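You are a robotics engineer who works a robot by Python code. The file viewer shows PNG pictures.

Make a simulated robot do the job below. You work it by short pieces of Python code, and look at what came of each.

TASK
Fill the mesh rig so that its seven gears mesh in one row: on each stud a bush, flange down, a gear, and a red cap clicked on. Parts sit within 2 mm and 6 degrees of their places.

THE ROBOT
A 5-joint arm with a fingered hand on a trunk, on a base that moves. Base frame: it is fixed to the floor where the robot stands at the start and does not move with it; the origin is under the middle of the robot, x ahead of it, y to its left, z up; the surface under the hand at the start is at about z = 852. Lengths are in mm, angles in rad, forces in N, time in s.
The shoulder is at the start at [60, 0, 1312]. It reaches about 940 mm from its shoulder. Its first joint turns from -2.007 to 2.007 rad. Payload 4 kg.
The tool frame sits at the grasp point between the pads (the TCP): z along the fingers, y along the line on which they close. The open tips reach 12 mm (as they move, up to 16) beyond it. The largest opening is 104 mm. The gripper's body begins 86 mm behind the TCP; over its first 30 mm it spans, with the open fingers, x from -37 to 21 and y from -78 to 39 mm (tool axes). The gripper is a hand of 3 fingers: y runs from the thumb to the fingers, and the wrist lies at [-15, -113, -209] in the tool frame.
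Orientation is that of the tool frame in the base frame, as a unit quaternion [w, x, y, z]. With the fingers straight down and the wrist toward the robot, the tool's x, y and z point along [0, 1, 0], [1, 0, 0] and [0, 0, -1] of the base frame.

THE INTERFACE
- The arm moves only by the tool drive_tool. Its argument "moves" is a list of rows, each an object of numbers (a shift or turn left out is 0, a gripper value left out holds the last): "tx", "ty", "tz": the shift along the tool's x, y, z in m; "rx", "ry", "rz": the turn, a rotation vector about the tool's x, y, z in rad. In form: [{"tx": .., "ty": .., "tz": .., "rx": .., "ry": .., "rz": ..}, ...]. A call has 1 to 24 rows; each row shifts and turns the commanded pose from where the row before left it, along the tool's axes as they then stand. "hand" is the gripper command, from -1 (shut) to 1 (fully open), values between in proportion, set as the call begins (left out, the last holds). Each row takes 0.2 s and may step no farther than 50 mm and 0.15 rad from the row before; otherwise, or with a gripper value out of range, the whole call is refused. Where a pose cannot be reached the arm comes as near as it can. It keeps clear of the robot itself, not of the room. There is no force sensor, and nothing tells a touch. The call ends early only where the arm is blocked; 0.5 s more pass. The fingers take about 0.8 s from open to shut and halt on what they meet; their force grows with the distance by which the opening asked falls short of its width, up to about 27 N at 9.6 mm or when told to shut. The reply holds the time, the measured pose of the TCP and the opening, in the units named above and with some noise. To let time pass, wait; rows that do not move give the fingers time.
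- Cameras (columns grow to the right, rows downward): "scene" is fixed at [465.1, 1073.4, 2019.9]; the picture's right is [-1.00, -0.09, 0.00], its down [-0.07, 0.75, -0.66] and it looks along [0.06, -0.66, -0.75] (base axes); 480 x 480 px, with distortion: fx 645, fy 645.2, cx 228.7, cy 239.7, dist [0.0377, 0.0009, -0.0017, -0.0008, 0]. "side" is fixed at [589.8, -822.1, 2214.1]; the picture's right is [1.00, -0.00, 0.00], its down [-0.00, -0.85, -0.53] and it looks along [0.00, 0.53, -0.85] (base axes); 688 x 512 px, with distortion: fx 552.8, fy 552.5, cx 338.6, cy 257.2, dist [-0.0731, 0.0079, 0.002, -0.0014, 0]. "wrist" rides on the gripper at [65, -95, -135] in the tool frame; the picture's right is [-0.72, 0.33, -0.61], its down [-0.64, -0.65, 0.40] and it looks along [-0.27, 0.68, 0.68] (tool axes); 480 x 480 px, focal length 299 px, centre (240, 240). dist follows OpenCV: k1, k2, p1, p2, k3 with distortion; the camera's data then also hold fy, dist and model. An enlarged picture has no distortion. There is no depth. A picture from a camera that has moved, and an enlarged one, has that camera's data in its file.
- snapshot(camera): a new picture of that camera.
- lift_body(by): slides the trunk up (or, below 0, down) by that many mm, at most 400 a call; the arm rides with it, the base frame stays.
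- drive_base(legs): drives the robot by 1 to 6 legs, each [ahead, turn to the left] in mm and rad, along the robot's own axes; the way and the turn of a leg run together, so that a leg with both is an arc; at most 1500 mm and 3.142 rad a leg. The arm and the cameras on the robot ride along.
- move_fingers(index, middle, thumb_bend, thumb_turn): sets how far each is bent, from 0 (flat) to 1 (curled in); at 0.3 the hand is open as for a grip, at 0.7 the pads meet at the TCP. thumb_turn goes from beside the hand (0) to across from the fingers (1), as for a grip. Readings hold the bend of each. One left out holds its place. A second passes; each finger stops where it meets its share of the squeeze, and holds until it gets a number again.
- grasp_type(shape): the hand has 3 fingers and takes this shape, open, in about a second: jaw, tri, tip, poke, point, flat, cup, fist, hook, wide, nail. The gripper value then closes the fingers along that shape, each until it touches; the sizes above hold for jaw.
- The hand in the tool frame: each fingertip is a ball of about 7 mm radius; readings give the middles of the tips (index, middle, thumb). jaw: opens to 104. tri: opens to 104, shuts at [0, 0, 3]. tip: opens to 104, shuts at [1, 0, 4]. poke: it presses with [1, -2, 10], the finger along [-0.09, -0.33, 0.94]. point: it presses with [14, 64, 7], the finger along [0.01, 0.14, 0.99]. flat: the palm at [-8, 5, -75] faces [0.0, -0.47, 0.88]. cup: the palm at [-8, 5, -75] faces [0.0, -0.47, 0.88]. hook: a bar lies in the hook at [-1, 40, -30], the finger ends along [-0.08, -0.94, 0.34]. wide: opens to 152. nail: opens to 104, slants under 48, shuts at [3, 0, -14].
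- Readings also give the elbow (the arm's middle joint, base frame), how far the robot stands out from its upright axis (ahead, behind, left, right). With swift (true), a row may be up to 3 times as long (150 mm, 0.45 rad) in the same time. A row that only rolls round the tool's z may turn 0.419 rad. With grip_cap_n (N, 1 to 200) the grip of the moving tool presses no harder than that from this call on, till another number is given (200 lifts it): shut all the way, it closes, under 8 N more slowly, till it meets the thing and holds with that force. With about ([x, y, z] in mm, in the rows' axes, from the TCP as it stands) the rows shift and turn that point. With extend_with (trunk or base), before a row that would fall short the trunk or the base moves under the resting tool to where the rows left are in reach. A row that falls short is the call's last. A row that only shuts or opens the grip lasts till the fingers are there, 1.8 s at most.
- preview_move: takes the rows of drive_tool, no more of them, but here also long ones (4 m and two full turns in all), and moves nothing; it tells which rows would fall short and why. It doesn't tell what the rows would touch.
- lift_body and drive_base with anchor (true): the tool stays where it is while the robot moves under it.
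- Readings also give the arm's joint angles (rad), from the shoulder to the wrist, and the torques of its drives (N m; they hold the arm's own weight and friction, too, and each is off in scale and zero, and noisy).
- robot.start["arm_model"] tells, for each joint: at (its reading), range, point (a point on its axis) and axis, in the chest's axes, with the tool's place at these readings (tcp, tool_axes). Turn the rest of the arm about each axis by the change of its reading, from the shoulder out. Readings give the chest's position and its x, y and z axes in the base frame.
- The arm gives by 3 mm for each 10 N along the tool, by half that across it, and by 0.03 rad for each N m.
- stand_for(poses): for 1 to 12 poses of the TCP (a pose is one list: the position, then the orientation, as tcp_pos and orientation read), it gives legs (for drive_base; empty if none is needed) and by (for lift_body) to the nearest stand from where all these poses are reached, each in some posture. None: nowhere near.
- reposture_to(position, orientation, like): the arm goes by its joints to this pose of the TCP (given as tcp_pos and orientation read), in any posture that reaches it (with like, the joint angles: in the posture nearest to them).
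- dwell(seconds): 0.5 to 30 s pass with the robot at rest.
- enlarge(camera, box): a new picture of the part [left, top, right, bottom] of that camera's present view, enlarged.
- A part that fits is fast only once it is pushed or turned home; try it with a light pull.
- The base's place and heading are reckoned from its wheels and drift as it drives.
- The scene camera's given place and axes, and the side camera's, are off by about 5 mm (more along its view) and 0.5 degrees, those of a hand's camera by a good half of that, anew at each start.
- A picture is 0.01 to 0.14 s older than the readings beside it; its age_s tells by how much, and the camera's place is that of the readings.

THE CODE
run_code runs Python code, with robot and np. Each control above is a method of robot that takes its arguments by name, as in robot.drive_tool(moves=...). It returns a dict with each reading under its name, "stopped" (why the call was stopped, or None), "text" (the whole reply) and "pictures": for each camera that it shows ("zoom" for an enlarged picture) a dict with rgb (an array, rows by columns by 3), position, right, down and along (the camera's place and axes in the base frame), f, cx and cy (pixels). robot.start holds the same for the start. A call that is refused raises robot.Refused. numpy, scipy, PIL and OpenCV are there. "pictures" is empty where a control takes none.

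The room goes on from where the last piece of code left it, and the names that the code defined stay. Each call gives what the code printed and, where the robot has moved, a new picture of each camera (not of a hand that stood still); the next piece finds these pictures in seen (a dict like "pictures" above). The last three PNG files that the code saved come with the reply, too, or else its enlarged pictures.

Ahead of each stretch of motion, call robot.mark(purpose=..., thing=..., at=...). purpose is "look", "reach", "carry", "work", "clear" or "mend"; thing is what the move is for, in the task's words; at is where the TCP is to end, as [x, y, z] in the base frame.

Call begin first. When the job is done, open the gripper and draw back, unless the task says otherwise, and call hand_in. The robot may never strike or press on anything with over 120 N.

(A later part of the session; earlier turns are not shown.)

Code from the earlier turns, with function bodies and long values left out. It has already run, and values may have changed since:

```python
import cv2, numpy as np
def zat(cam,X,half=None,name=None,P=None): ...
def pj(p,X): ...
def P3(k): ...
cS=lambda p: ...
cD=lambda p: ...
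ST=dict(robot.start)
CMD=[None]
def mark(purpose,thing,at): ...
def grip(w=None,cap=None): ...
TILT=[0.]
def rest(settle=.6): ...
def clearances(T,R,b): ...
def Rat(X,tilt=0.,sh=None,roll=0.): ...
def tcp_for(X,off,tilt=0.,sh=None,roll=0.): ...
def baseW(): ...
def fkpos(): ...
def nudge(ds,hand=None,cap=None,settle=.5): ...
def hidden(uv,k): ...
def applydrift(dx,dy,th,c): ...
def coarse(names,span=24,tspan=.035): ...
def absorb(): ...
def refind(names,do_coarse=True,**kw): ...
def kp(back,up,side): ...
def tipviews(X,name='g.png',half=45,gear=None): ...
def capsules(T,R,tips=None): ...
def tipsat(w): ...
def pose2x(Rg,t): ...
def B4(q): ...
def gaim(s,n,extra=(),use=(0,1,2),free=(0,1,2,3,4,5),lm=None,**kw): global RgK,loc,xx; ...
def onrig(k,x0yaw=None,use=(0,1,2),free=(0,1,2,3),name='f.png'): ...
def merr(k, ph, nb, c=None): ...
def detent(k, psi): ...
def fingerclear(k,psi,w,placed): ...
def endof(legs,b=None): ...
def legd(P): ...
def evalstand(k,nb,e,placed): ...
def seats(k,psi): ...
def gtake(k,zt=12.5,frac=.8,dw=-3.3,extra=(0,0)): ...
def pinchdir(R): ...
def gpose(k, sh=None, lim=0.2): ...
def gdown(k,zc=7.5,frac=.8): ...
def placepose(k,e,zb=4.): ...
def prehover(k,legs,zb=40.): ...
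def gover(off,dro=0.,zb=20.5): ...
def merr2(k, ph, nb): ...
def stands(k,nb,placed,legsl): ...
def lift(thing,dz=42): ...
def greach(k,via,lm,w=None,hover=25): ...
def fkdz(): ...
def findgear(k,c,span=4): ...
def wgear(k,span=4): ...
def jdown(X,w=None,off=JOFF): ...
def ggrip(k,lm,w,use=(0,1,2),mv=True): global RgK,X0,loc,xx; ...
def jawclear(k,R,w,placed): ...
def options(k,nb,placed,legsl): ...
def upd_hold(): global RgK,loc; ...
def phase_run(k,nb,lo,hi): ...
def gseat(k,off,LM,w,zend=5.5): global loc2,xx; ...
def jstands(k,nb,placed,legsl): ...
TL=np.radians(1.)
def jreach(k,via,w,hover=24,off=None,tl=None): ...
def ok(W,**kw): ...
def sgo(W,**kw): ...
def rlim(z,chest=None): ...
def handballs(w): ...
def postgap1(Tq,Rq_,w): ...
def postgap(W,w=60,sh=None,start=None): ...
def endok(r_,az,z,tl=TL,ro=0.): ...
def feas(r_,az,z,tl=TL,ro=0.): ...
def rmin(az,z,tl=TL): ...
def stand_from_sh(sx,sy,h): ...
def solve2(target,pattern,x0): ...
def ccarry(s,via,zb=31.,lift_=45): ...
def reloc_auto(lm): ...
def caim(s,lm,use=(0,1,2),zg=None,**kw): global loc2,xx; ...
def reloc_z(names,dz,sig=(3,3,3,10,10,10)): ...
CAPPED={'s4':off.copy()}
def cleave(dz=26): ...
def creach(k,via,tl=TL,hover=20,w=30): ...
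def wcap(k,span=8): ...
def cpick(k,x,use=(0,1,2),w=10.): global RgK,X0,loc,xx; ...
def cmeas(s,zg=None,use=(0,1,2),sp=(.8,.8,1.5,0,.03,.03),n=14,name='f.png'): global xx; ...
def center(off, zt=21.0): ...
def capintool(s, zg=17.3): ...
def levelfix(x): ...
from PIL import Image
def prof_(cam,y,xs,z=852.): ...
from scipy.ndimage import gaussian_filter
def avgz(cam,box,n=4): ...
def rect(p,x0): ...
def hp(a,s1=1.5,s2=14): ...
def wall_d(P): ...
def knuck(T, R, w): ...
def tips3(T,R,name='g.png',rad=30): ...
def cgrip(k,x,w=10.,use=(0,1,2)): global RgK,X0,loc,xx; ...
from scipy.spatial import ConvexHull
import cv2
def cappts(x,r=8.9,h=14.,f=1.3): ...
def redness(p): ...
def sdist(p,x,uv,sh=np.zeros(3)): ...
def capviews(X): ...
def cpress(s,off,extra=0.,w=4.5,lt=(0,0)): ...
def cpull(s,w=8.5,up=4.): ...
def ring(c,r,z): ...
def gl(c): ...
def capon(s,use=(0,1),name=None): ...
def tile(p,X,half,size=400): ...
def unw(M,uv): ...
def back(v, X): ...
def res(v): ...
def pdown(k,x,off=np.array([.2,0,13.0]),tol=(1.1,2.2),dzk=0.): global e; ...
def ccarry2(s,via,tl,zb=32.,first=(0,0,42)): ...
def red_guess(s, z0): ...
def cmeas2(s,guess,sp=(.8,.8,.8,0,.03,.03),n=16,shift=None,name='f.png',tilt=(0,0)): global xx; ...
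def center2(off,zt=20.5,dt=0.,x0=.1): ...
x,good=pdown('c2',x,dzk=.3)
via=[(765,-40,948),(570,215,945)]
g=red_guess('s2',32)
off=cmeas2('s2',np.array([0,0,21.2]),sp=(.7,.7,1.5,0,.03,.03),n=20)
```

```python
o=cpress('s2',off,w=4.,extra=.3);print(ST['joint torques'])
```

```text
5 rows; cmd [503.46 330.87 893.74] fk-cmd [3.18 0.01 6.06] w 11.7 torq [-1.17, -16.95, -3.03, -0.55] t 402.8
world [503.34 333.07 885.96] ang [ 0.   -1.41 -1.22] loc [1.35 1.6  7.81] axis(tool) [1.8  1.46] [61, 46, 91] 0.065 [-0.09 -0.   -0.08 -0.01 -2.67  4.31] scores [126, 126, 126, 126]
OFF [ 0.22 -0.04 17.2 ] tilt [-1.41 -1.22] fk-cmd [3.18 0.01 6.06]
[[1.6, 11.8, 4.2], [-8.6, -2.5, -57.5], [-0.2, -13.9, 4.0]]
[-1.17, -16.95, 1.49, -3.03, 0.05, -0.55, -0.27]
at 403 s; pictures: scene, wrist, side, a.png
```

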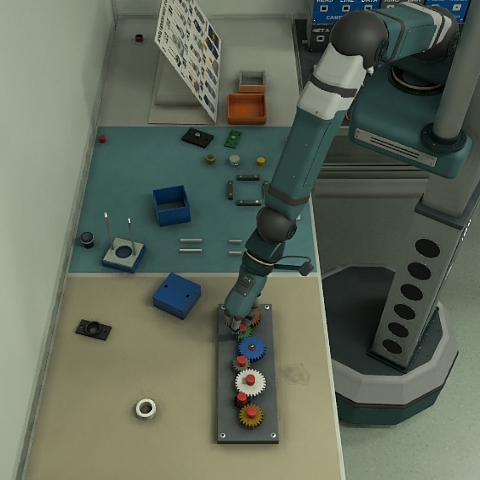

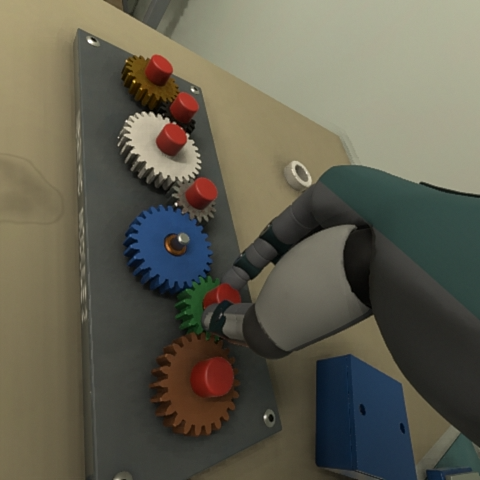

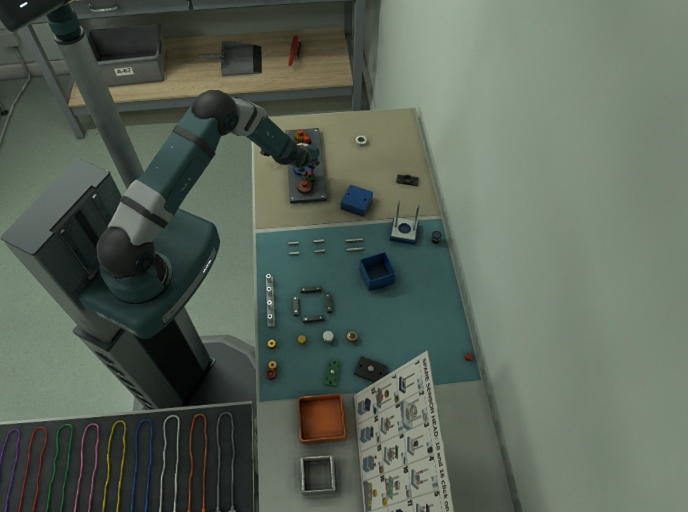

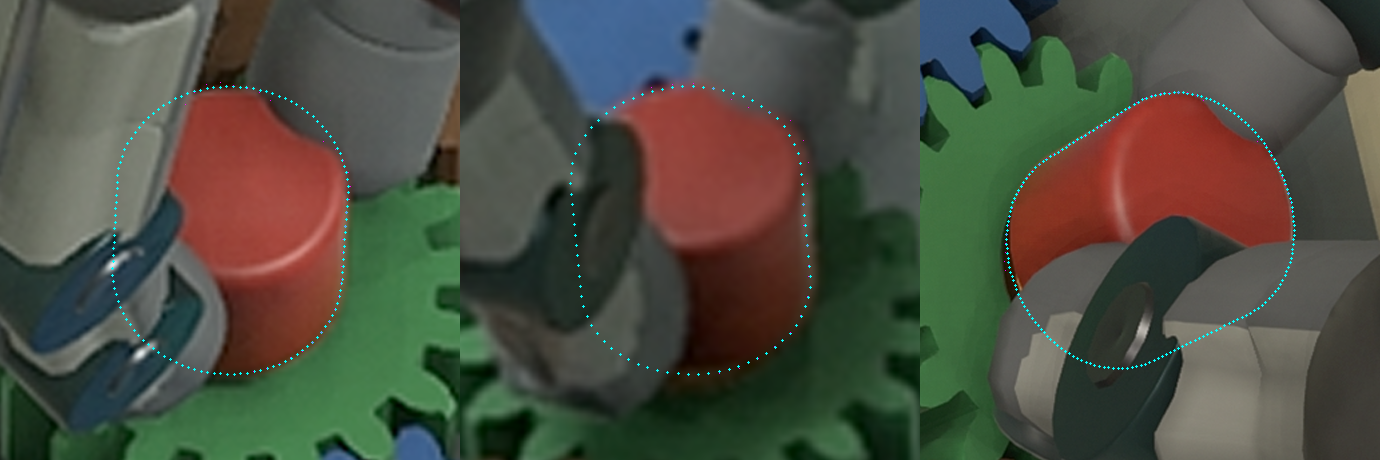

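```python
nudge([[-.5,0,-1.9],[-.3,0,-1.6]])
o=cmeas2('s2',np.array([0,0,16.4]),sp=(.5,.5,1.,0,.03,.03),name='a.png');print(ST['fingertips'],ST['joint torques'])
```

```text
2 rows; cmd [502.66 330.87 890.24] fk-cmd [2.42 1.22 7.19] w 11.7 torq [-4.28, -14.47, -2.59, -0.41] t 403.5
world [503.27 333.05 885.38] ang [ 0.   -1.64 -1.66] loc [0.73 2.05 4.9 ] axis(tool) [2.29 1.41] [61, 48, 97] 0.075 [-0.04 -0.02 -0.05 -0.02 -4.34  5.34] scores [128, 128, 128, 128]
OFF [ 0.16 -0.07 16.62] tilt [-1.64 -1.66] fk-cmd [2.42 1.22 7.19]
[[1.6, 11.8, 4.2], [-8.6, -2.5, -57.5], [-0.2, -13.9, 4.0]] [-4.28, -14.47, 1.71, -2.59, 0.07, -0.41, -0.12]
at 403 s; pictures: scene, wrist, side, a.png
```

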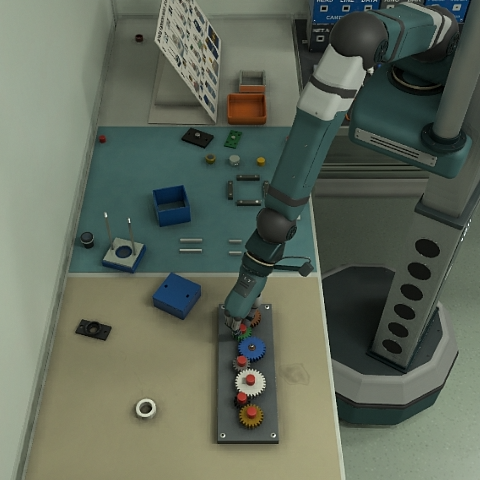

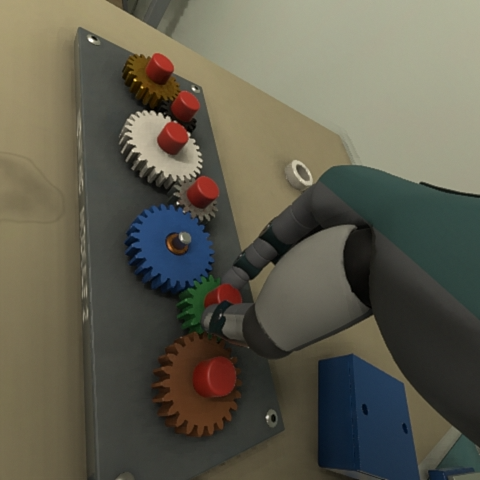

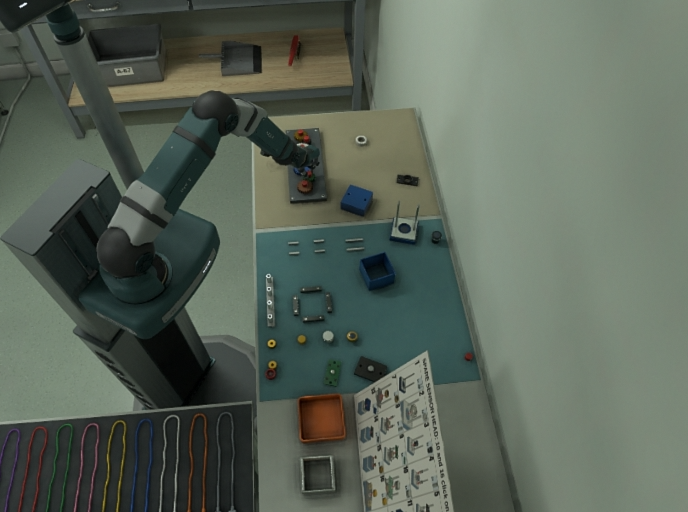

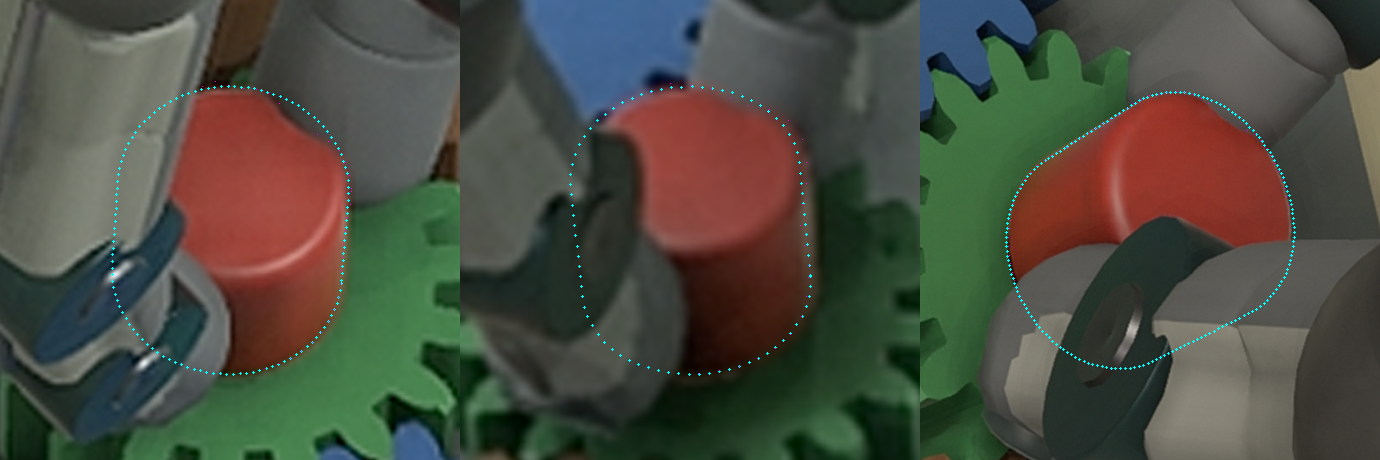

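```python
o=cpull('s2',w=10.,up=5.6);print(ST['joint torques'])
```

```text
4 rows; cmd [502.66 330.87 902.23] fk-cmd [ 0.59 -0.6  -1.44] w 11.7 torq [-3.0, -22.16, -6.12, -1.22] t 404.7
hand rose 3.3560624157983057 [[0.4, 13.0, 3.4], [-8.5, -1.8, -58.8], [-0.4, -15.8, 3.0]]
world [503.22 333.07 885.48] ang [ 0.   -0.26 -0.59] loc [ 0.78  1.83 16.78] axis(tool) [0.63 0.88] [69, 40, 86] 0.067 [-0.04  0.01 -0.03  0.    1.18  2.05] scores [128, 128, 128, 128]
OFF [ 0.11 -0.05 16.72] tilt [-0.26 -0.59] fk-cmd [ 0.59 -0.6  -1.44]
[-3.0, -22.16, 1.53, -6.12, 0.11, -1.22, -0.13]
at 405 s; pictures: scene, wrist, side, f.png
```

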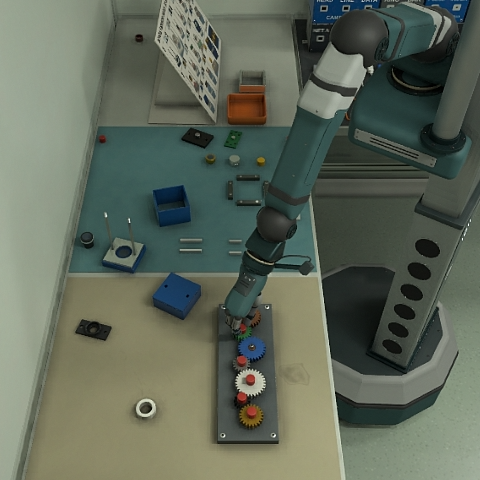

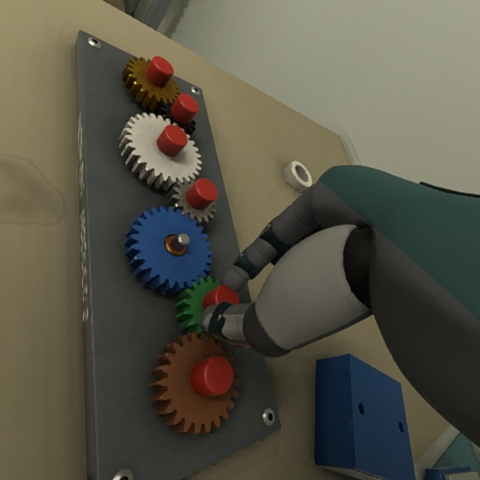

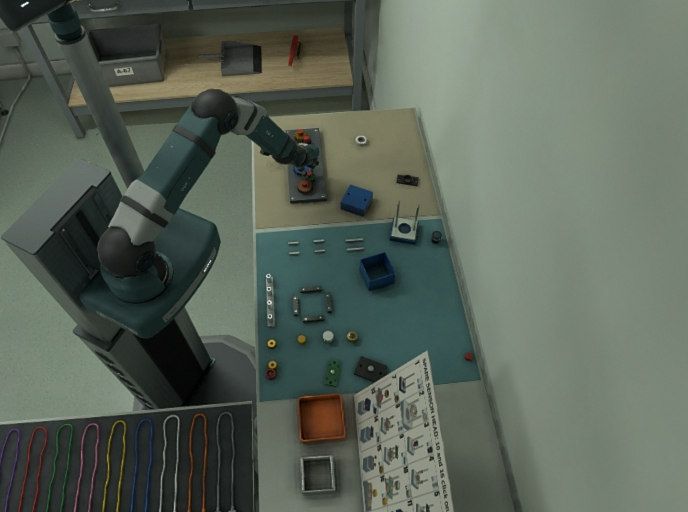

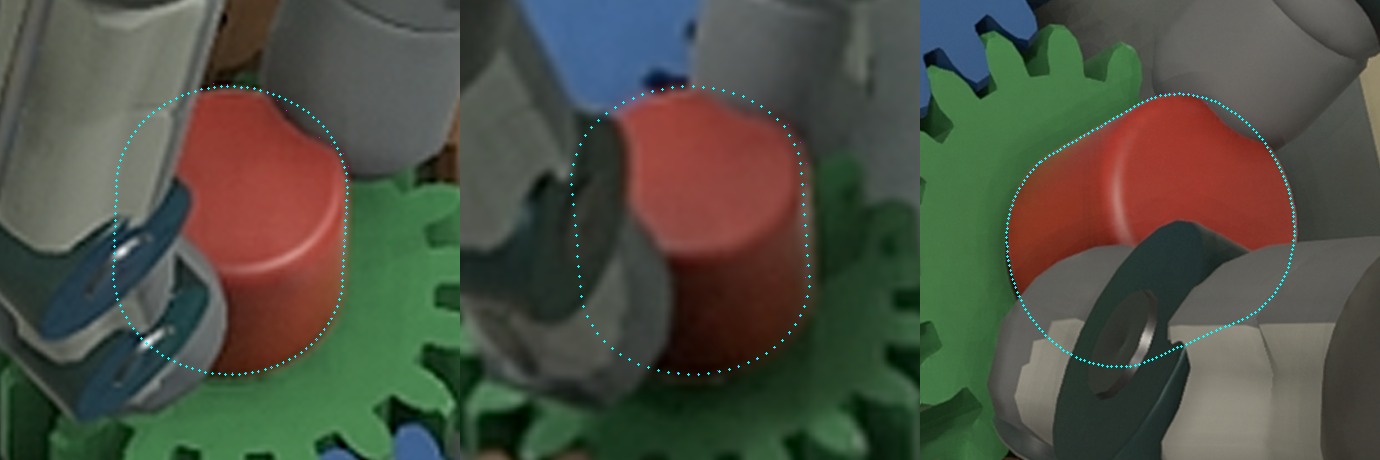

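```python
CAPPED['s2']=o
def knuck2(T,R,w):
    t=w/2+7;ym=45.+.5*(t-21);pts=[(-3,ym,-33),(10,ym,-33),(0,t+7.5,4),(8,t+15.5,-12),(-20,41.5,-38),(-20,40,-85),(12,40,-85)]
    return wall_d(np.array(pts)@R.T+T).min()
tl1=np.radians(8);O1=np.array([.2,-.2,13.3]);G=tcp_for(P3('c1'),O1,tl1,None,0.);R_=Rat(G,tl1,None,0.);b=baseW()
print(G,'wall',knuck2(G,R_,25),clearances(G,R_,b))
H=G+[-5,.5,20]
W=[np.r_[CMD[0][0]+[0,0,26],TL,0],np.r_[590,190,945,TL,0],np.r_[830,-175,940,np.radians(6),0],np.r_[H+[-12,9,16],tl1,0],np.r_[H,tl1,0]]
print(postgap(W,26));ok(W+[np.r_[G,tl1,0]],v0=8,rad=55)
for q in W[2:]:print(clearances(q[:3],Rat(q[:3],q[3],None,0.),b),knuck2(q[:3],Rat(q[:3],q[3],None,0.),26))
p=zat('side',P3('c1'),50);Image.fromarray(p['rgb']).save('a.png')
```

```text
[ 934.53 -268.17  865.7 ] wall 3.9172438539136456 card fore 51  wall pip 4  q [-0.36  1.49  0.77  0.1   0.  ] err 0.0
[284, 140, 66, 239, 287]
21 rows: every row is in reach
card neck 126  wall pip 99  q [-0.48  1.02  1.52 -0.15  0.  ] err 0.0 98.29056008006181
card neck 56  wall pip 20  q [-0.37  1.32  1.    0.03  0.  ] err 0.0 19.738667235402282
card fore 50  wall pip 9  q [-0.36  1.41  0.87  0.08  0.  ] err 0.0 8.60646480054489
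at 405 s; pictures: scene, wrist, side, a.png
```

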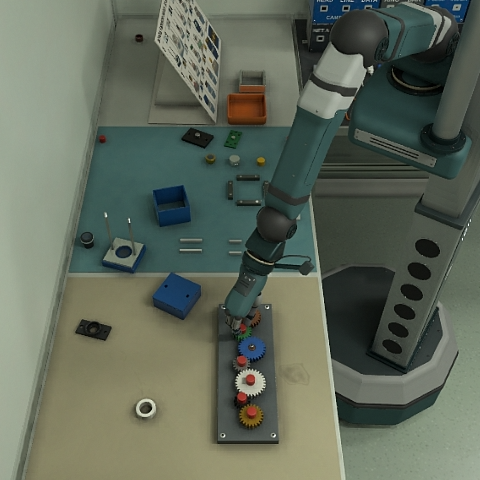

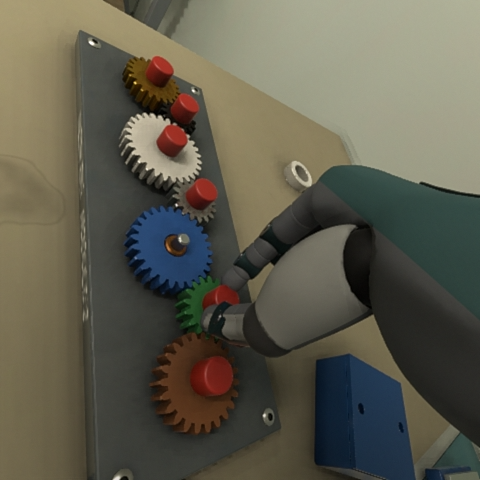

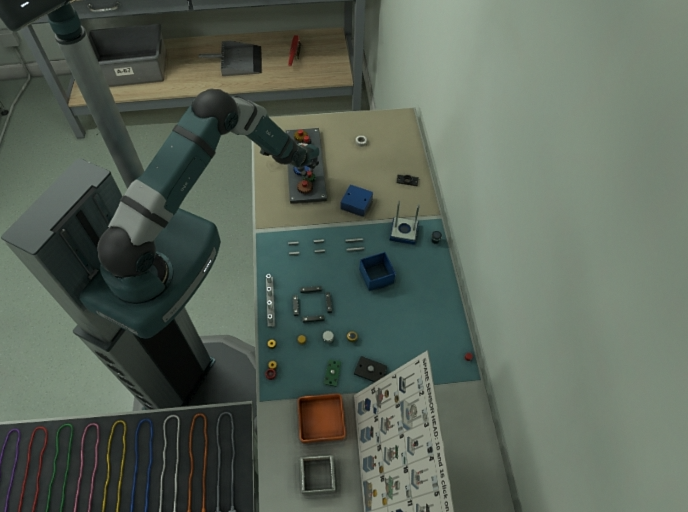

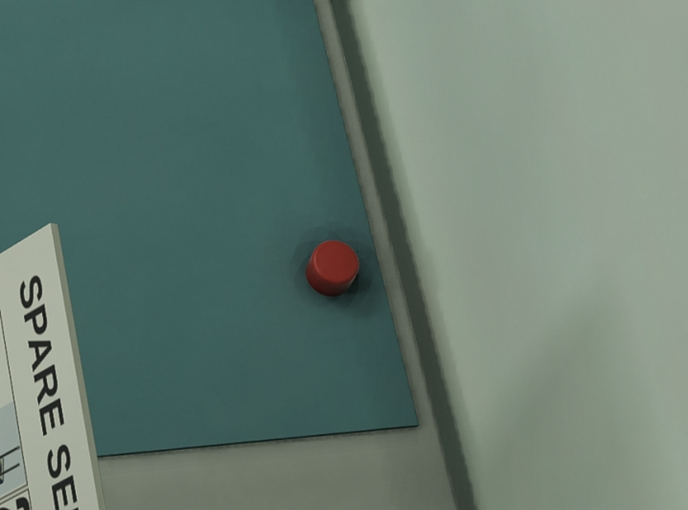

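```python
def cleave(dz=26,w=22):
    T,R=rest(0);mark('clear','red cap',T+[0,0,dz]);grip(w)
    sgo([CMD[0][0]+[0,0,dz]],v0=8,v1=14,settle=0.)
cleave()
mark('reach','red cap',G)
sgo(W[1:],hand=25.5,v0=14,rad=55)
x=wcap('c1',8);T,R=rest(0);print(R.T@(x[:3]-T),fkpos()-T,ST['fingertips'])
Tt=T+np.r_[P3('c1')[:2]-x[:2],0];tips3(Tt,R);print(knuck2(Tt,R,25.5))
```

```text
grip w 19.6 [0.6, 0.96, 0.62, 1.0] [[-0.4, 17.3, 4.9], [-8.6, -5.2, -50.9], [-0.3, -18.8, 3.5]] t 406.0 None
2 rows: every row is in reach
2 rows; cmd [502.66 330.87 928.23] read-cmd [-0.18 -0.62  0.37] fk-cmd [-1.2  -0.8  -0.89] w 19.5 t 406.8
20 rows: every row is in reach
20 rows; cmd [ 929.53 -267.67  885.7 ] read-cmd [0.69 2.38 1.3 ] fk-cmd [ 0.06  2.18 -0.5 ] w 22.7 t 411.1
wrist sees c1 [ 0.31 -2.97  0.  ] blob [ 1.02 -1.42]
[-2.69  2.61 33.89] [ 0.06  2.18 -0.5 ] [[-0.5, 19.7, 4.9], [-9.0, -3.8, -46.6], [0.4, -21.1, 2.4]]
8.762419513908371
at 411 s; pictures: scene, wrist, side, a.png, g.png
```

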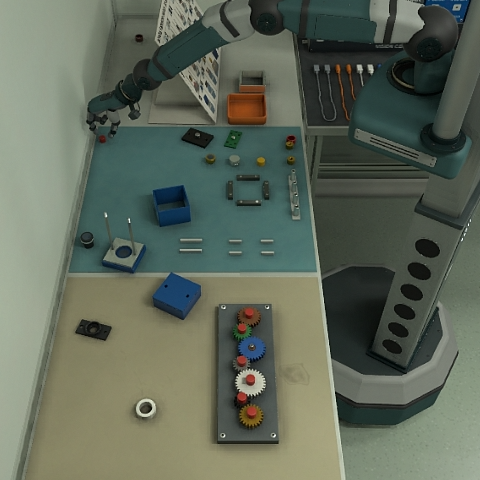

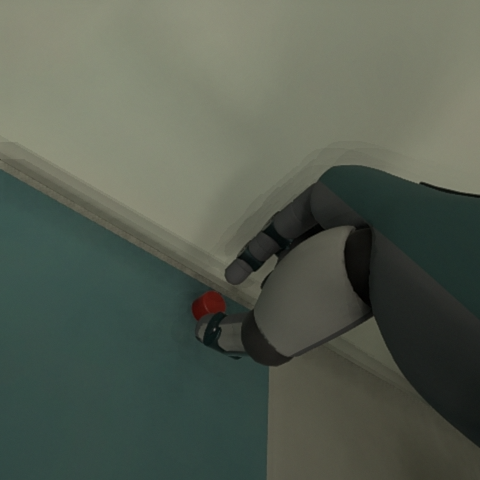

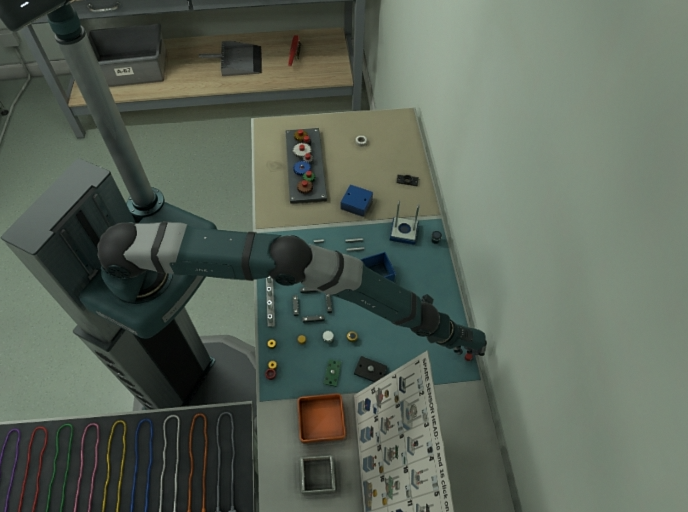

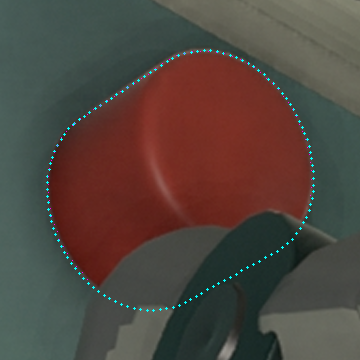

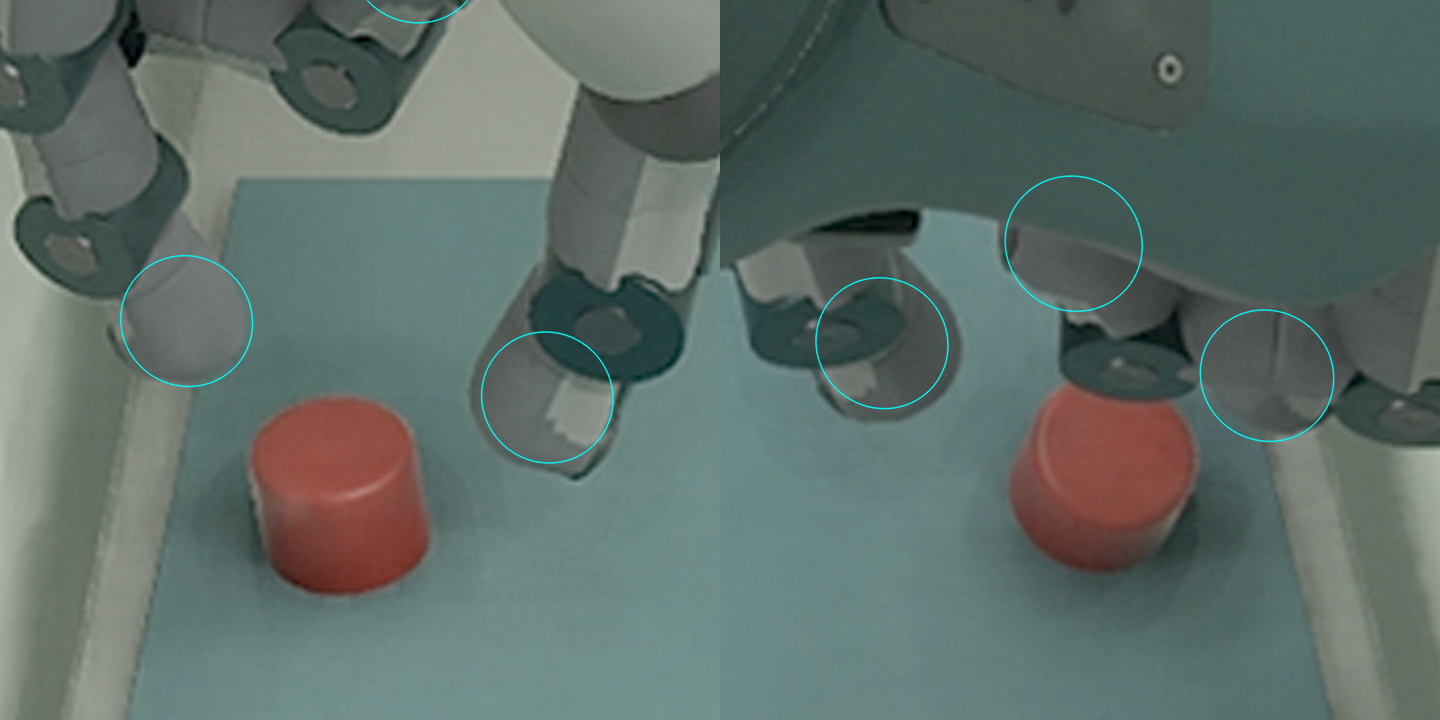

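```python
x,good=pdown('c1',x,off=np.array([.2,0.,13.2]))
T,R=rest(0);Tt=T+np.r_[P3('c1')[:2]-x[:2],0];tips3(Tt,R);print('wall',knuck2(Tt,R,25.5),good)
if good: cgrip('c1',x,w=10.)
```

```text
move [  5.17  -2.25 -20.13]
5 rows; cmd [ 934.7  -269.92  865.58] fk-cmd [0.66 0.97 2.26] w 22.8 torq [-0.13, -22.97, -5.81, -0.7] t 412.4
wrist sees c1 [-1.1  -0.58  0.  ] blob [-1.03  0.29]
cap in tool [ 1.23 -1.56 12.98] fk-cmd [0.66 0.97 2.26]
wall 2.63839915248686 True
grip w 14.0 [0.66, 0.96, 0.64, 1.0] [[0.7, 11.2, 3.5], [-7.8, -4.5, -51.0], [0.7, -15.2, 2.5]] t 413.5 None
world [ 933.54 -267.65  852.76] ang [0.   2.54 0.59] loc [ 1.44 -4.19 12.35] axis(tool) [-2.46  8.82] [68, 36, 86] 0.067 [ 0.22  0.09  0.04 -0.05  0.7  -0.86] scores [117, 116, 116, 116]
moved by [-2.66  0.5   0.26] tilt [2.54 0.59]
at 413 s; pictures: scene, wrist, side, a.png, g.png, f.png
```

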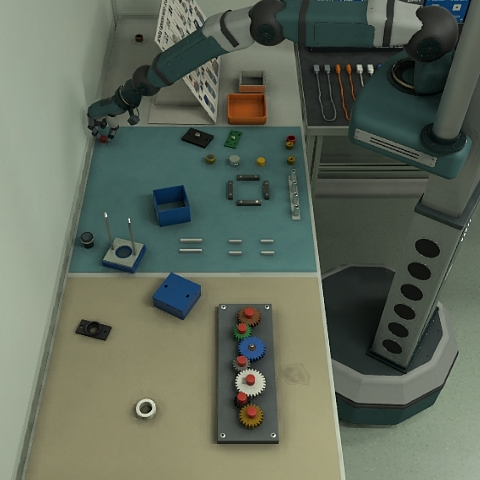

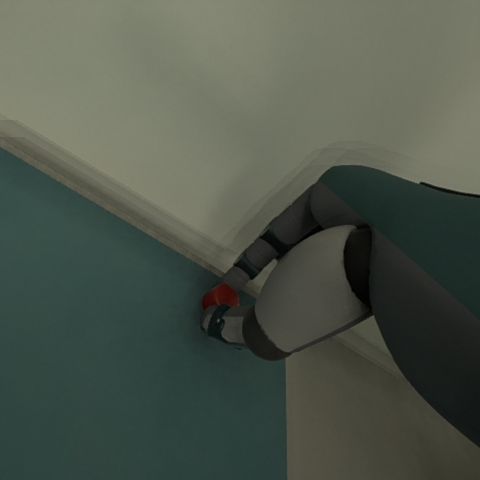

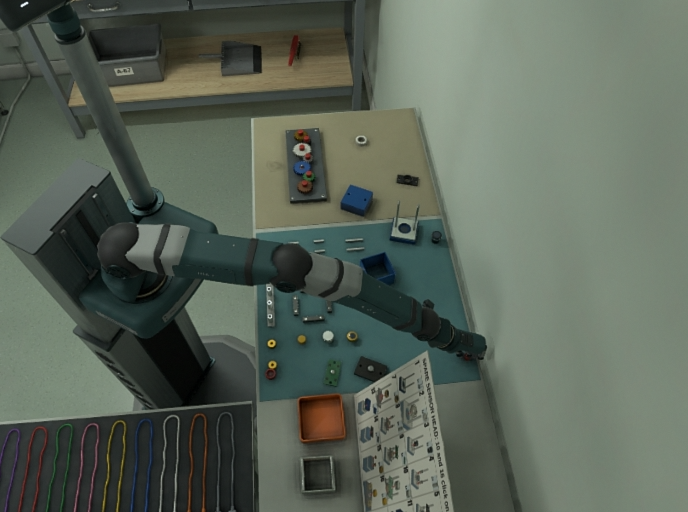

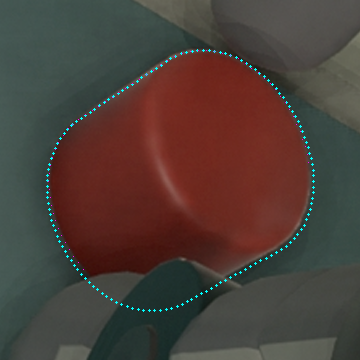

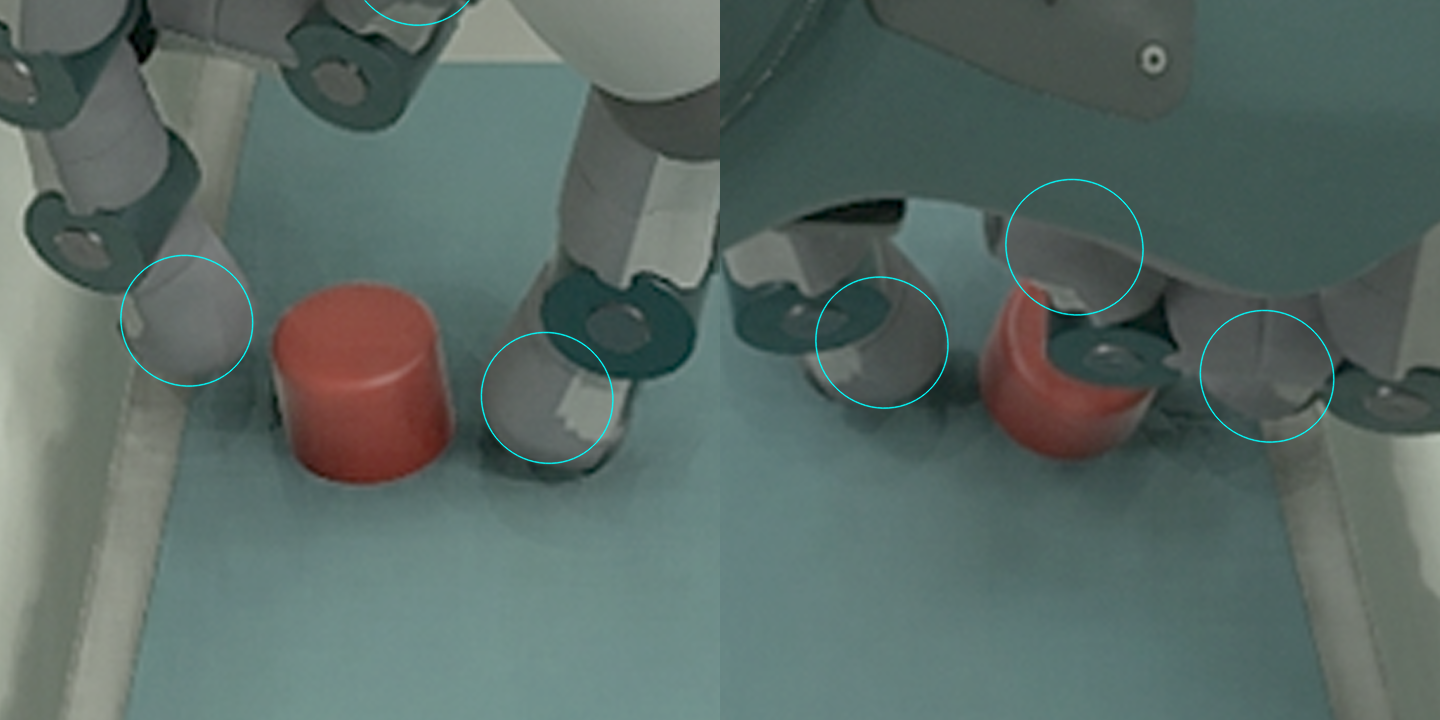

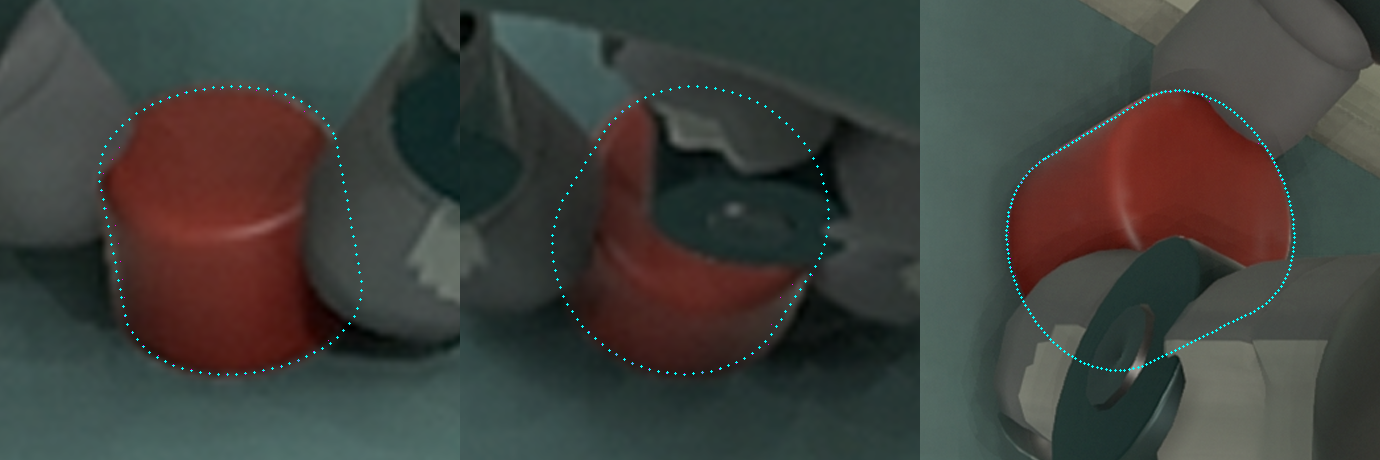

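```python
def capz(s,n=3,tiles=None):
    # height by the far rim of the top face in both fixed cameras (no shadows or gears interfere with its colour edge)
    X=P3(s)+[0,0,16.3];Xc=X+[0,0,7];res=[]
    for cam in ('scene','side'):
        ps=[zat(cam,Xc) for _ in range(n)];p=dict(ps[0]);p['rgb']=np.mean([q['rgb'].astype(float) for q in ps],0);p=cS(p) if cam=='scene' else cD(p)
        a,M=tile(p,Xc,15,300);im=a.astype(float)
        # highlight on the near rim and the far silhouette, along the middle column band
        band=im[:,135:166].mean(1);lum=band.sum(1)
        q=pj(p,cappts(np.r_[X,0,0,0]))*M[0,0]+M[:,2];top=q[:,1].min()
        red=band[:,0]-band[:,1];i0=int(top)
        seg=band[i0-16:i0+17];c0,c1=seg[:4].mean(0),seg[-4:].mean(0);t=(seg-c0)@(c1-c0)/((c1-c0)@(c1-c0));edge=i0-16+np.sum(1-np.clip(t,0,1))-.5
        near=pj(p,X+[0,0,14]+8.0*np.r_[(p['position']-X)[:2]/np.linalg.norm((p['position']-X)[:2]),0])[0]*M[0,0]+M[:,2]
        j0=int(near[1]);gg=gaussian_filter(band[:,1],1.5)[j0-20:j0+21];j=int(np.argmax(gg))
        res.append(((edge-top)/10,(j0-20+j-near[1])/10,p))
        if tiles is not None:
            H_=ConvexHull(q);cv2.polylines(a,[q[H_.vertices].round().astype(np.int32)],True,(0,255,255),1);tiles.append(a)
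    A=np.array([[ (pj(r[2],Xc+d_)[0][1]-pj(r[2],Xc)[0][1])*((Xc-r[2]['position'])@r[2]['along'])/r[2]['f'] for d_ in ([0,1,0],[0,0,1])] for r in res])
    e1=np.linalg.solve(A,[res[0][0],res[1][0]]);e2=np.linalg.solve(A,[res[0][1],res[1][1]])
    print(s,'by far rim: dy %.2f z %.2f'%(e1[0],16.3+e1[1]),'  by highlight: dy %.2f z %.2f'%(e2[0],16.3+e2[1]),[round(r[i],2) for i in (0,1) for r in res])
tl_=[]
for s_n in ('s1','s2','s4','s5','s6','s7'):capz(s_n,tiles=tl_)
Image.fromarray(np.vstack([np.hstack(tl_[0::2]),np.hstack(tl_[1::2])])).save('a.png')
```

```text
s1 by far rim: dy 0.08 z 16.85   by highlight: dy 0.29 z 17.00 [np.float64(-0.24), np.float64(-0.42), np.float64(-0.16), np.float64(-0.68)]
s2 by far rim: dy 0.01 z 16.90   by highlight: dy 0.20 z 16.99 [np.float64(-0.33), np.float64(-0.41), np.float64(-0.21), np.float64(-0.61)]
s4 by far rim: dy -0.10 z 16.73   by highlight: dy 0.13 z 16.99 [np.float64(-0.31), np.float64(-0.23), np.float64(-0.25), np.float64(-0.57)]
s5 by far rim: dy -0.06 z 16.62   by highlight: dy -0.02 z 16.75 [np.float64(-0.21), np.float64(-0.18), np.float64(-0.24), np.float64(-0.3)]
s6 by far rim: dy 0.30 z 16.95   by highlight: dy -0.02 z 16.79 [np.float64(-0.04), np.float64(-0.68), np.float64(-0.25), np.float64(-0.34)]
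s7 by far rim: dy -0.05 z 16.49   by highlight: dy -0.10 z 16.70 [np.float64(-0.13), np.float64(-0.11), np.float64(-0.28), np.float64(-0.22)]
at 413 s; pictures: a.png
```

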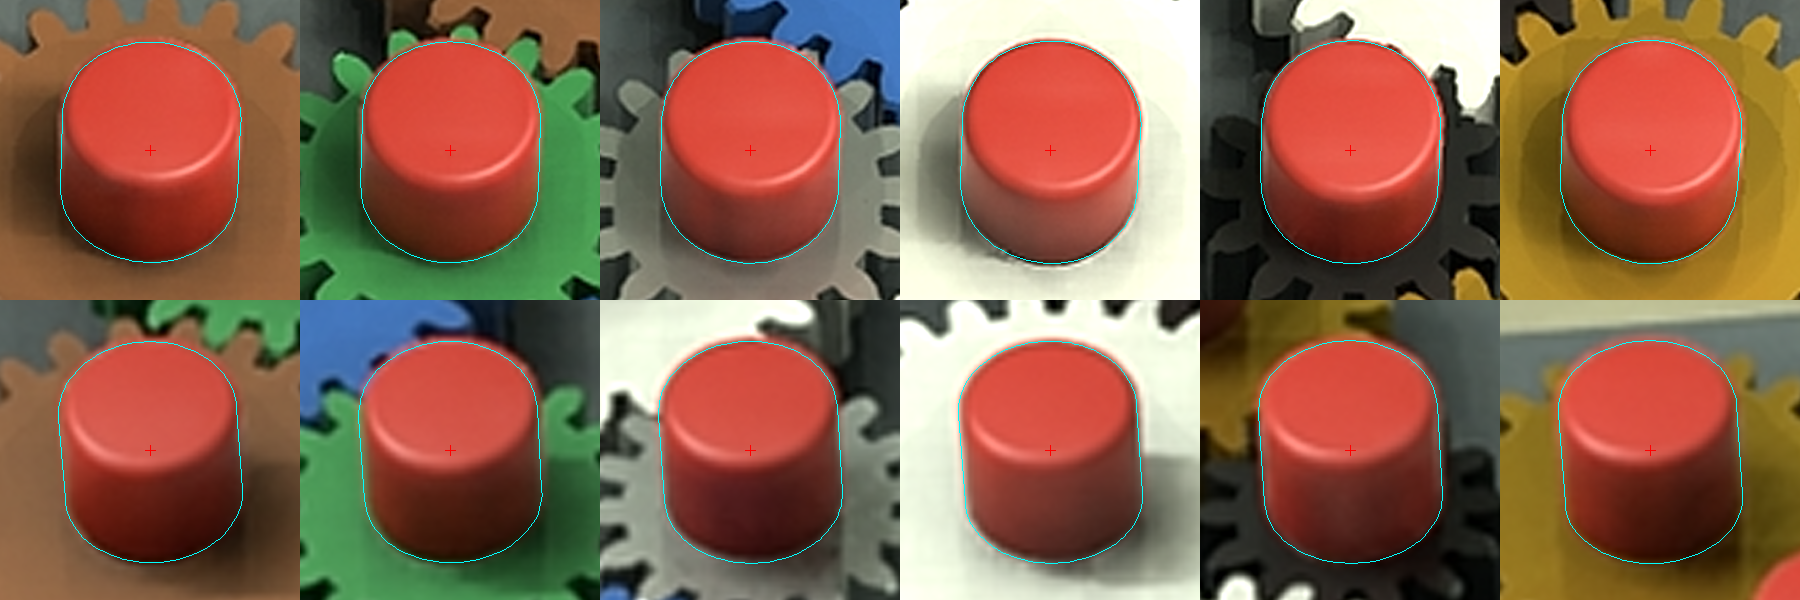

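```python
loc=np.array([.9,-2.2,13.3]);via=[(810,-130,948),(565,255,948)]
print(postgap([np.r_[CMD[0][0]+[-22,12,50],TILT[0],0]]+[np.r_[v,.09,0] for v in via],16))
ccarry2('s3',via,np.radians(5),first=[(-4,1,22),(-22,14,52)])
g=red_guess('s3',32);print(g)
off=cmeas2('s3',g+[.6,2.,-.5],sp=(1.8,1.8,1.5,0,.04,.04),n=36);print(ST['fingertips'])
```

```text
[288, 211, 60]
22 rows: every row is in reach
22 rows; cmd [481.43 371.11 914.2 ] read-cmd [1.55 0.52 0.8 ] fk-cmd [ 1.41  0.69 -0.15] w 13.3 t 418.4
[ 1.41  1.19 31.15]
world [479.83 374.99 900.27] ang [ 0.    1.47 -0.14] loc [ 3.36  1.29 14.1 ] axis(tool) [-0.64  3.67] [70, 35, 85] 0.051 [-0.04  0.01 -0.04 -0.    0.98  3.03] scores [119, 118, 118, 118]
OFF [-0.29  4.31 31.51] tilt [ 1.47 -0.14] fk-cmd [ 1.41  0.69 -0.15]
[[0.7, 11.2, 3.5], [-8.6, -3.5, -59.0], [1.6, -14.8, 3.1]]
at 418 s; pictures: scene, wrist, side, f.png
```

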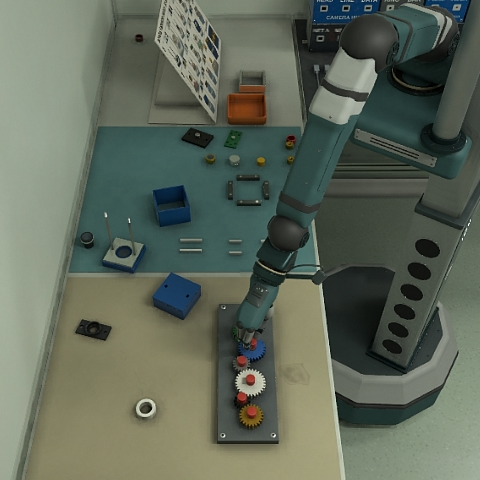

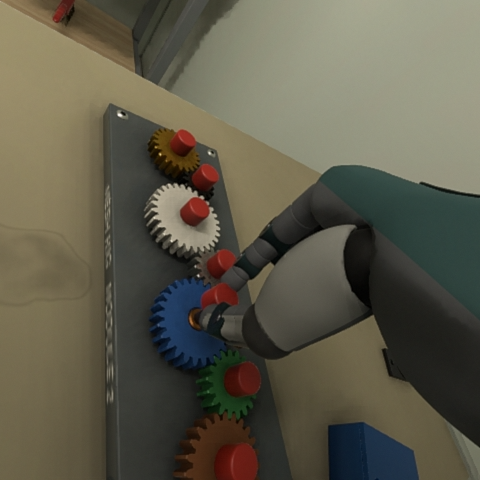

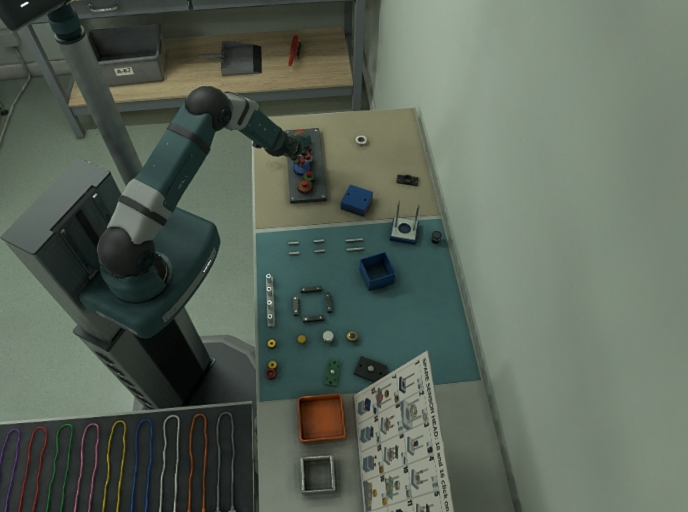

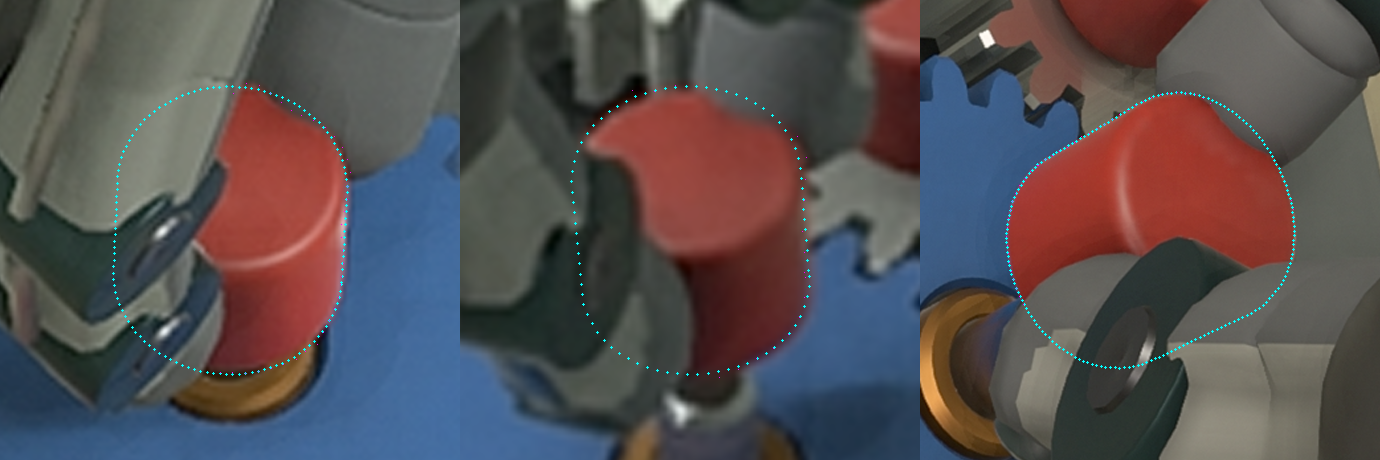

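```python
center2(off-[0,.2,0],x0=0.,zt=21.)
off=cmeas2('s3',np.array([0,0,21.2]),sp=(.7,.7,1.5,0,.03,.03),n=24);print(ST['fingertips'])
```

```text
6 rows; cmd [482.28 367.52 903.24] fk-cmd [ 0.24 -0.31 -0.9 ] w 13.3 torq [-0.3, -20.81, -4.62, -0.84] t 420.1
world [480.11 370.85 888.04] ang [0.   0.18 0.48] loc [ 3.58  0.4  15.3 ] axis(tool) [-0.51  5.08] [70, 35, 91] 0.088 [-0.03  0.02 -0.03  0.    2.47  1.85] scores [104, 104, 103, 102]
OFF [-0.02  0.17 19.27] tilt [0.18 0.48] fk-cmd [ 0.24 -0.31 -0.9 ]
[[0.5, 12.4, 3.5], [-8.6, -3.5, -59.0], [1.2, -13.3, 2.2]]
at 420 s; pictures: scene, wrist, side, f.png
```

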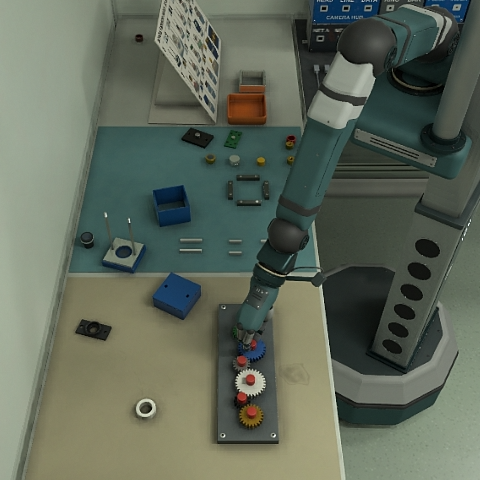

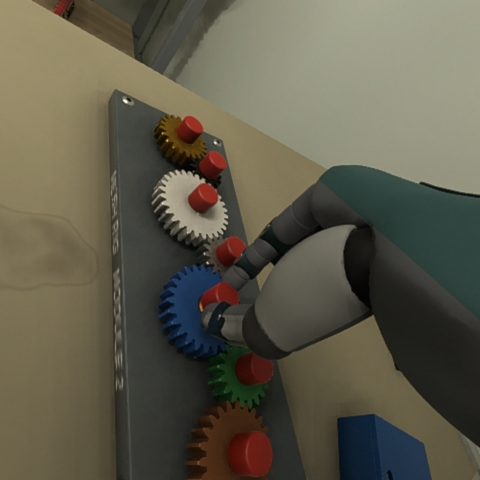

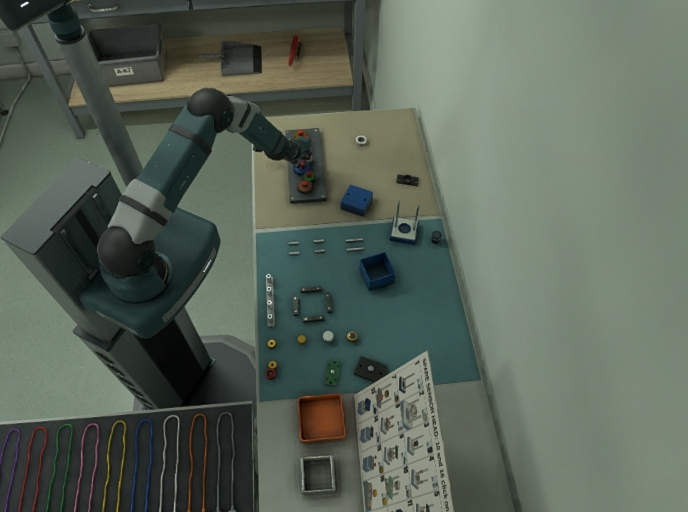

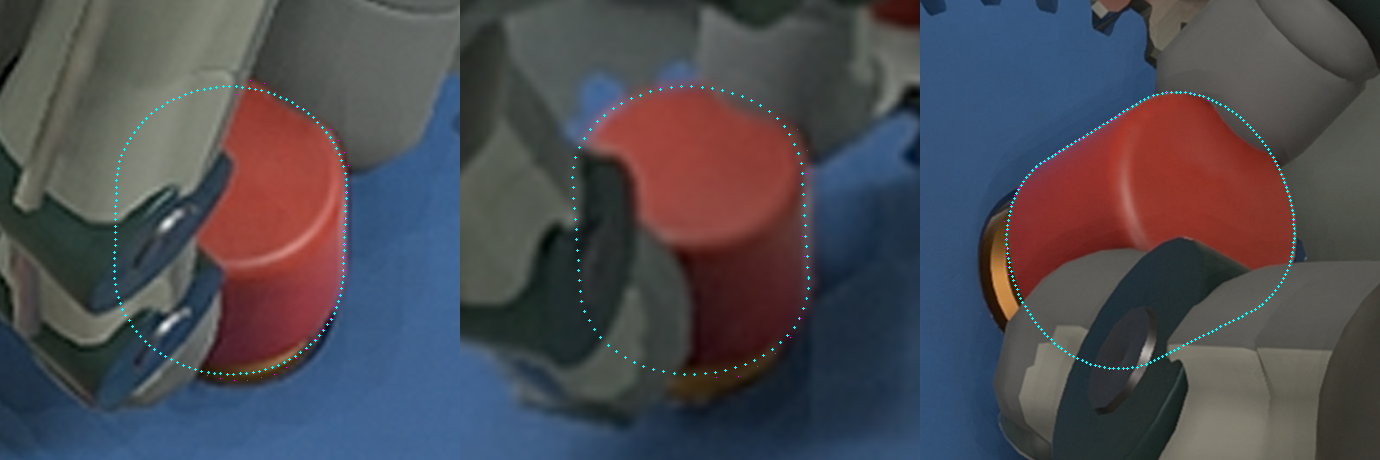

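```python
o=cpress('s3',off,w=4.,extra=3.3);print(ST['joint torques'])
```

```text
5 rows; cmd [482.28 367.52 890.22] fk-cmd [-1.09  1.58  7.1 ] w 11.0 torq [0.35, -14.56, -0.45, 0.35] t 421.6
world [480.08 370.56 885.05] ang [ 0.    0.17 -0.73] loc [3.45 1.01 5.27] axis(tool) [0.54 4.47] [66, 45, 95] 0.067 [-0.04 -0.02 -0.06 -0.02 -2.13  4.92] scores [133, 133, 133, 133]
OFF [-0.04 -0.13 16.29] tilt [ 0.17 -0.73] fk-cmd [-1.09  1.58  7.1 ]
[[-0.6, 11.7, 4.3], [-8.6, -3.5, -59.0], [1.2, -13.3, 2.2]]
[0.35, -14.56, 1.59, -0.45, 0.12, 0.35, -0.29]
at 422 s; pictures: scene, wrist, side, a.png
```

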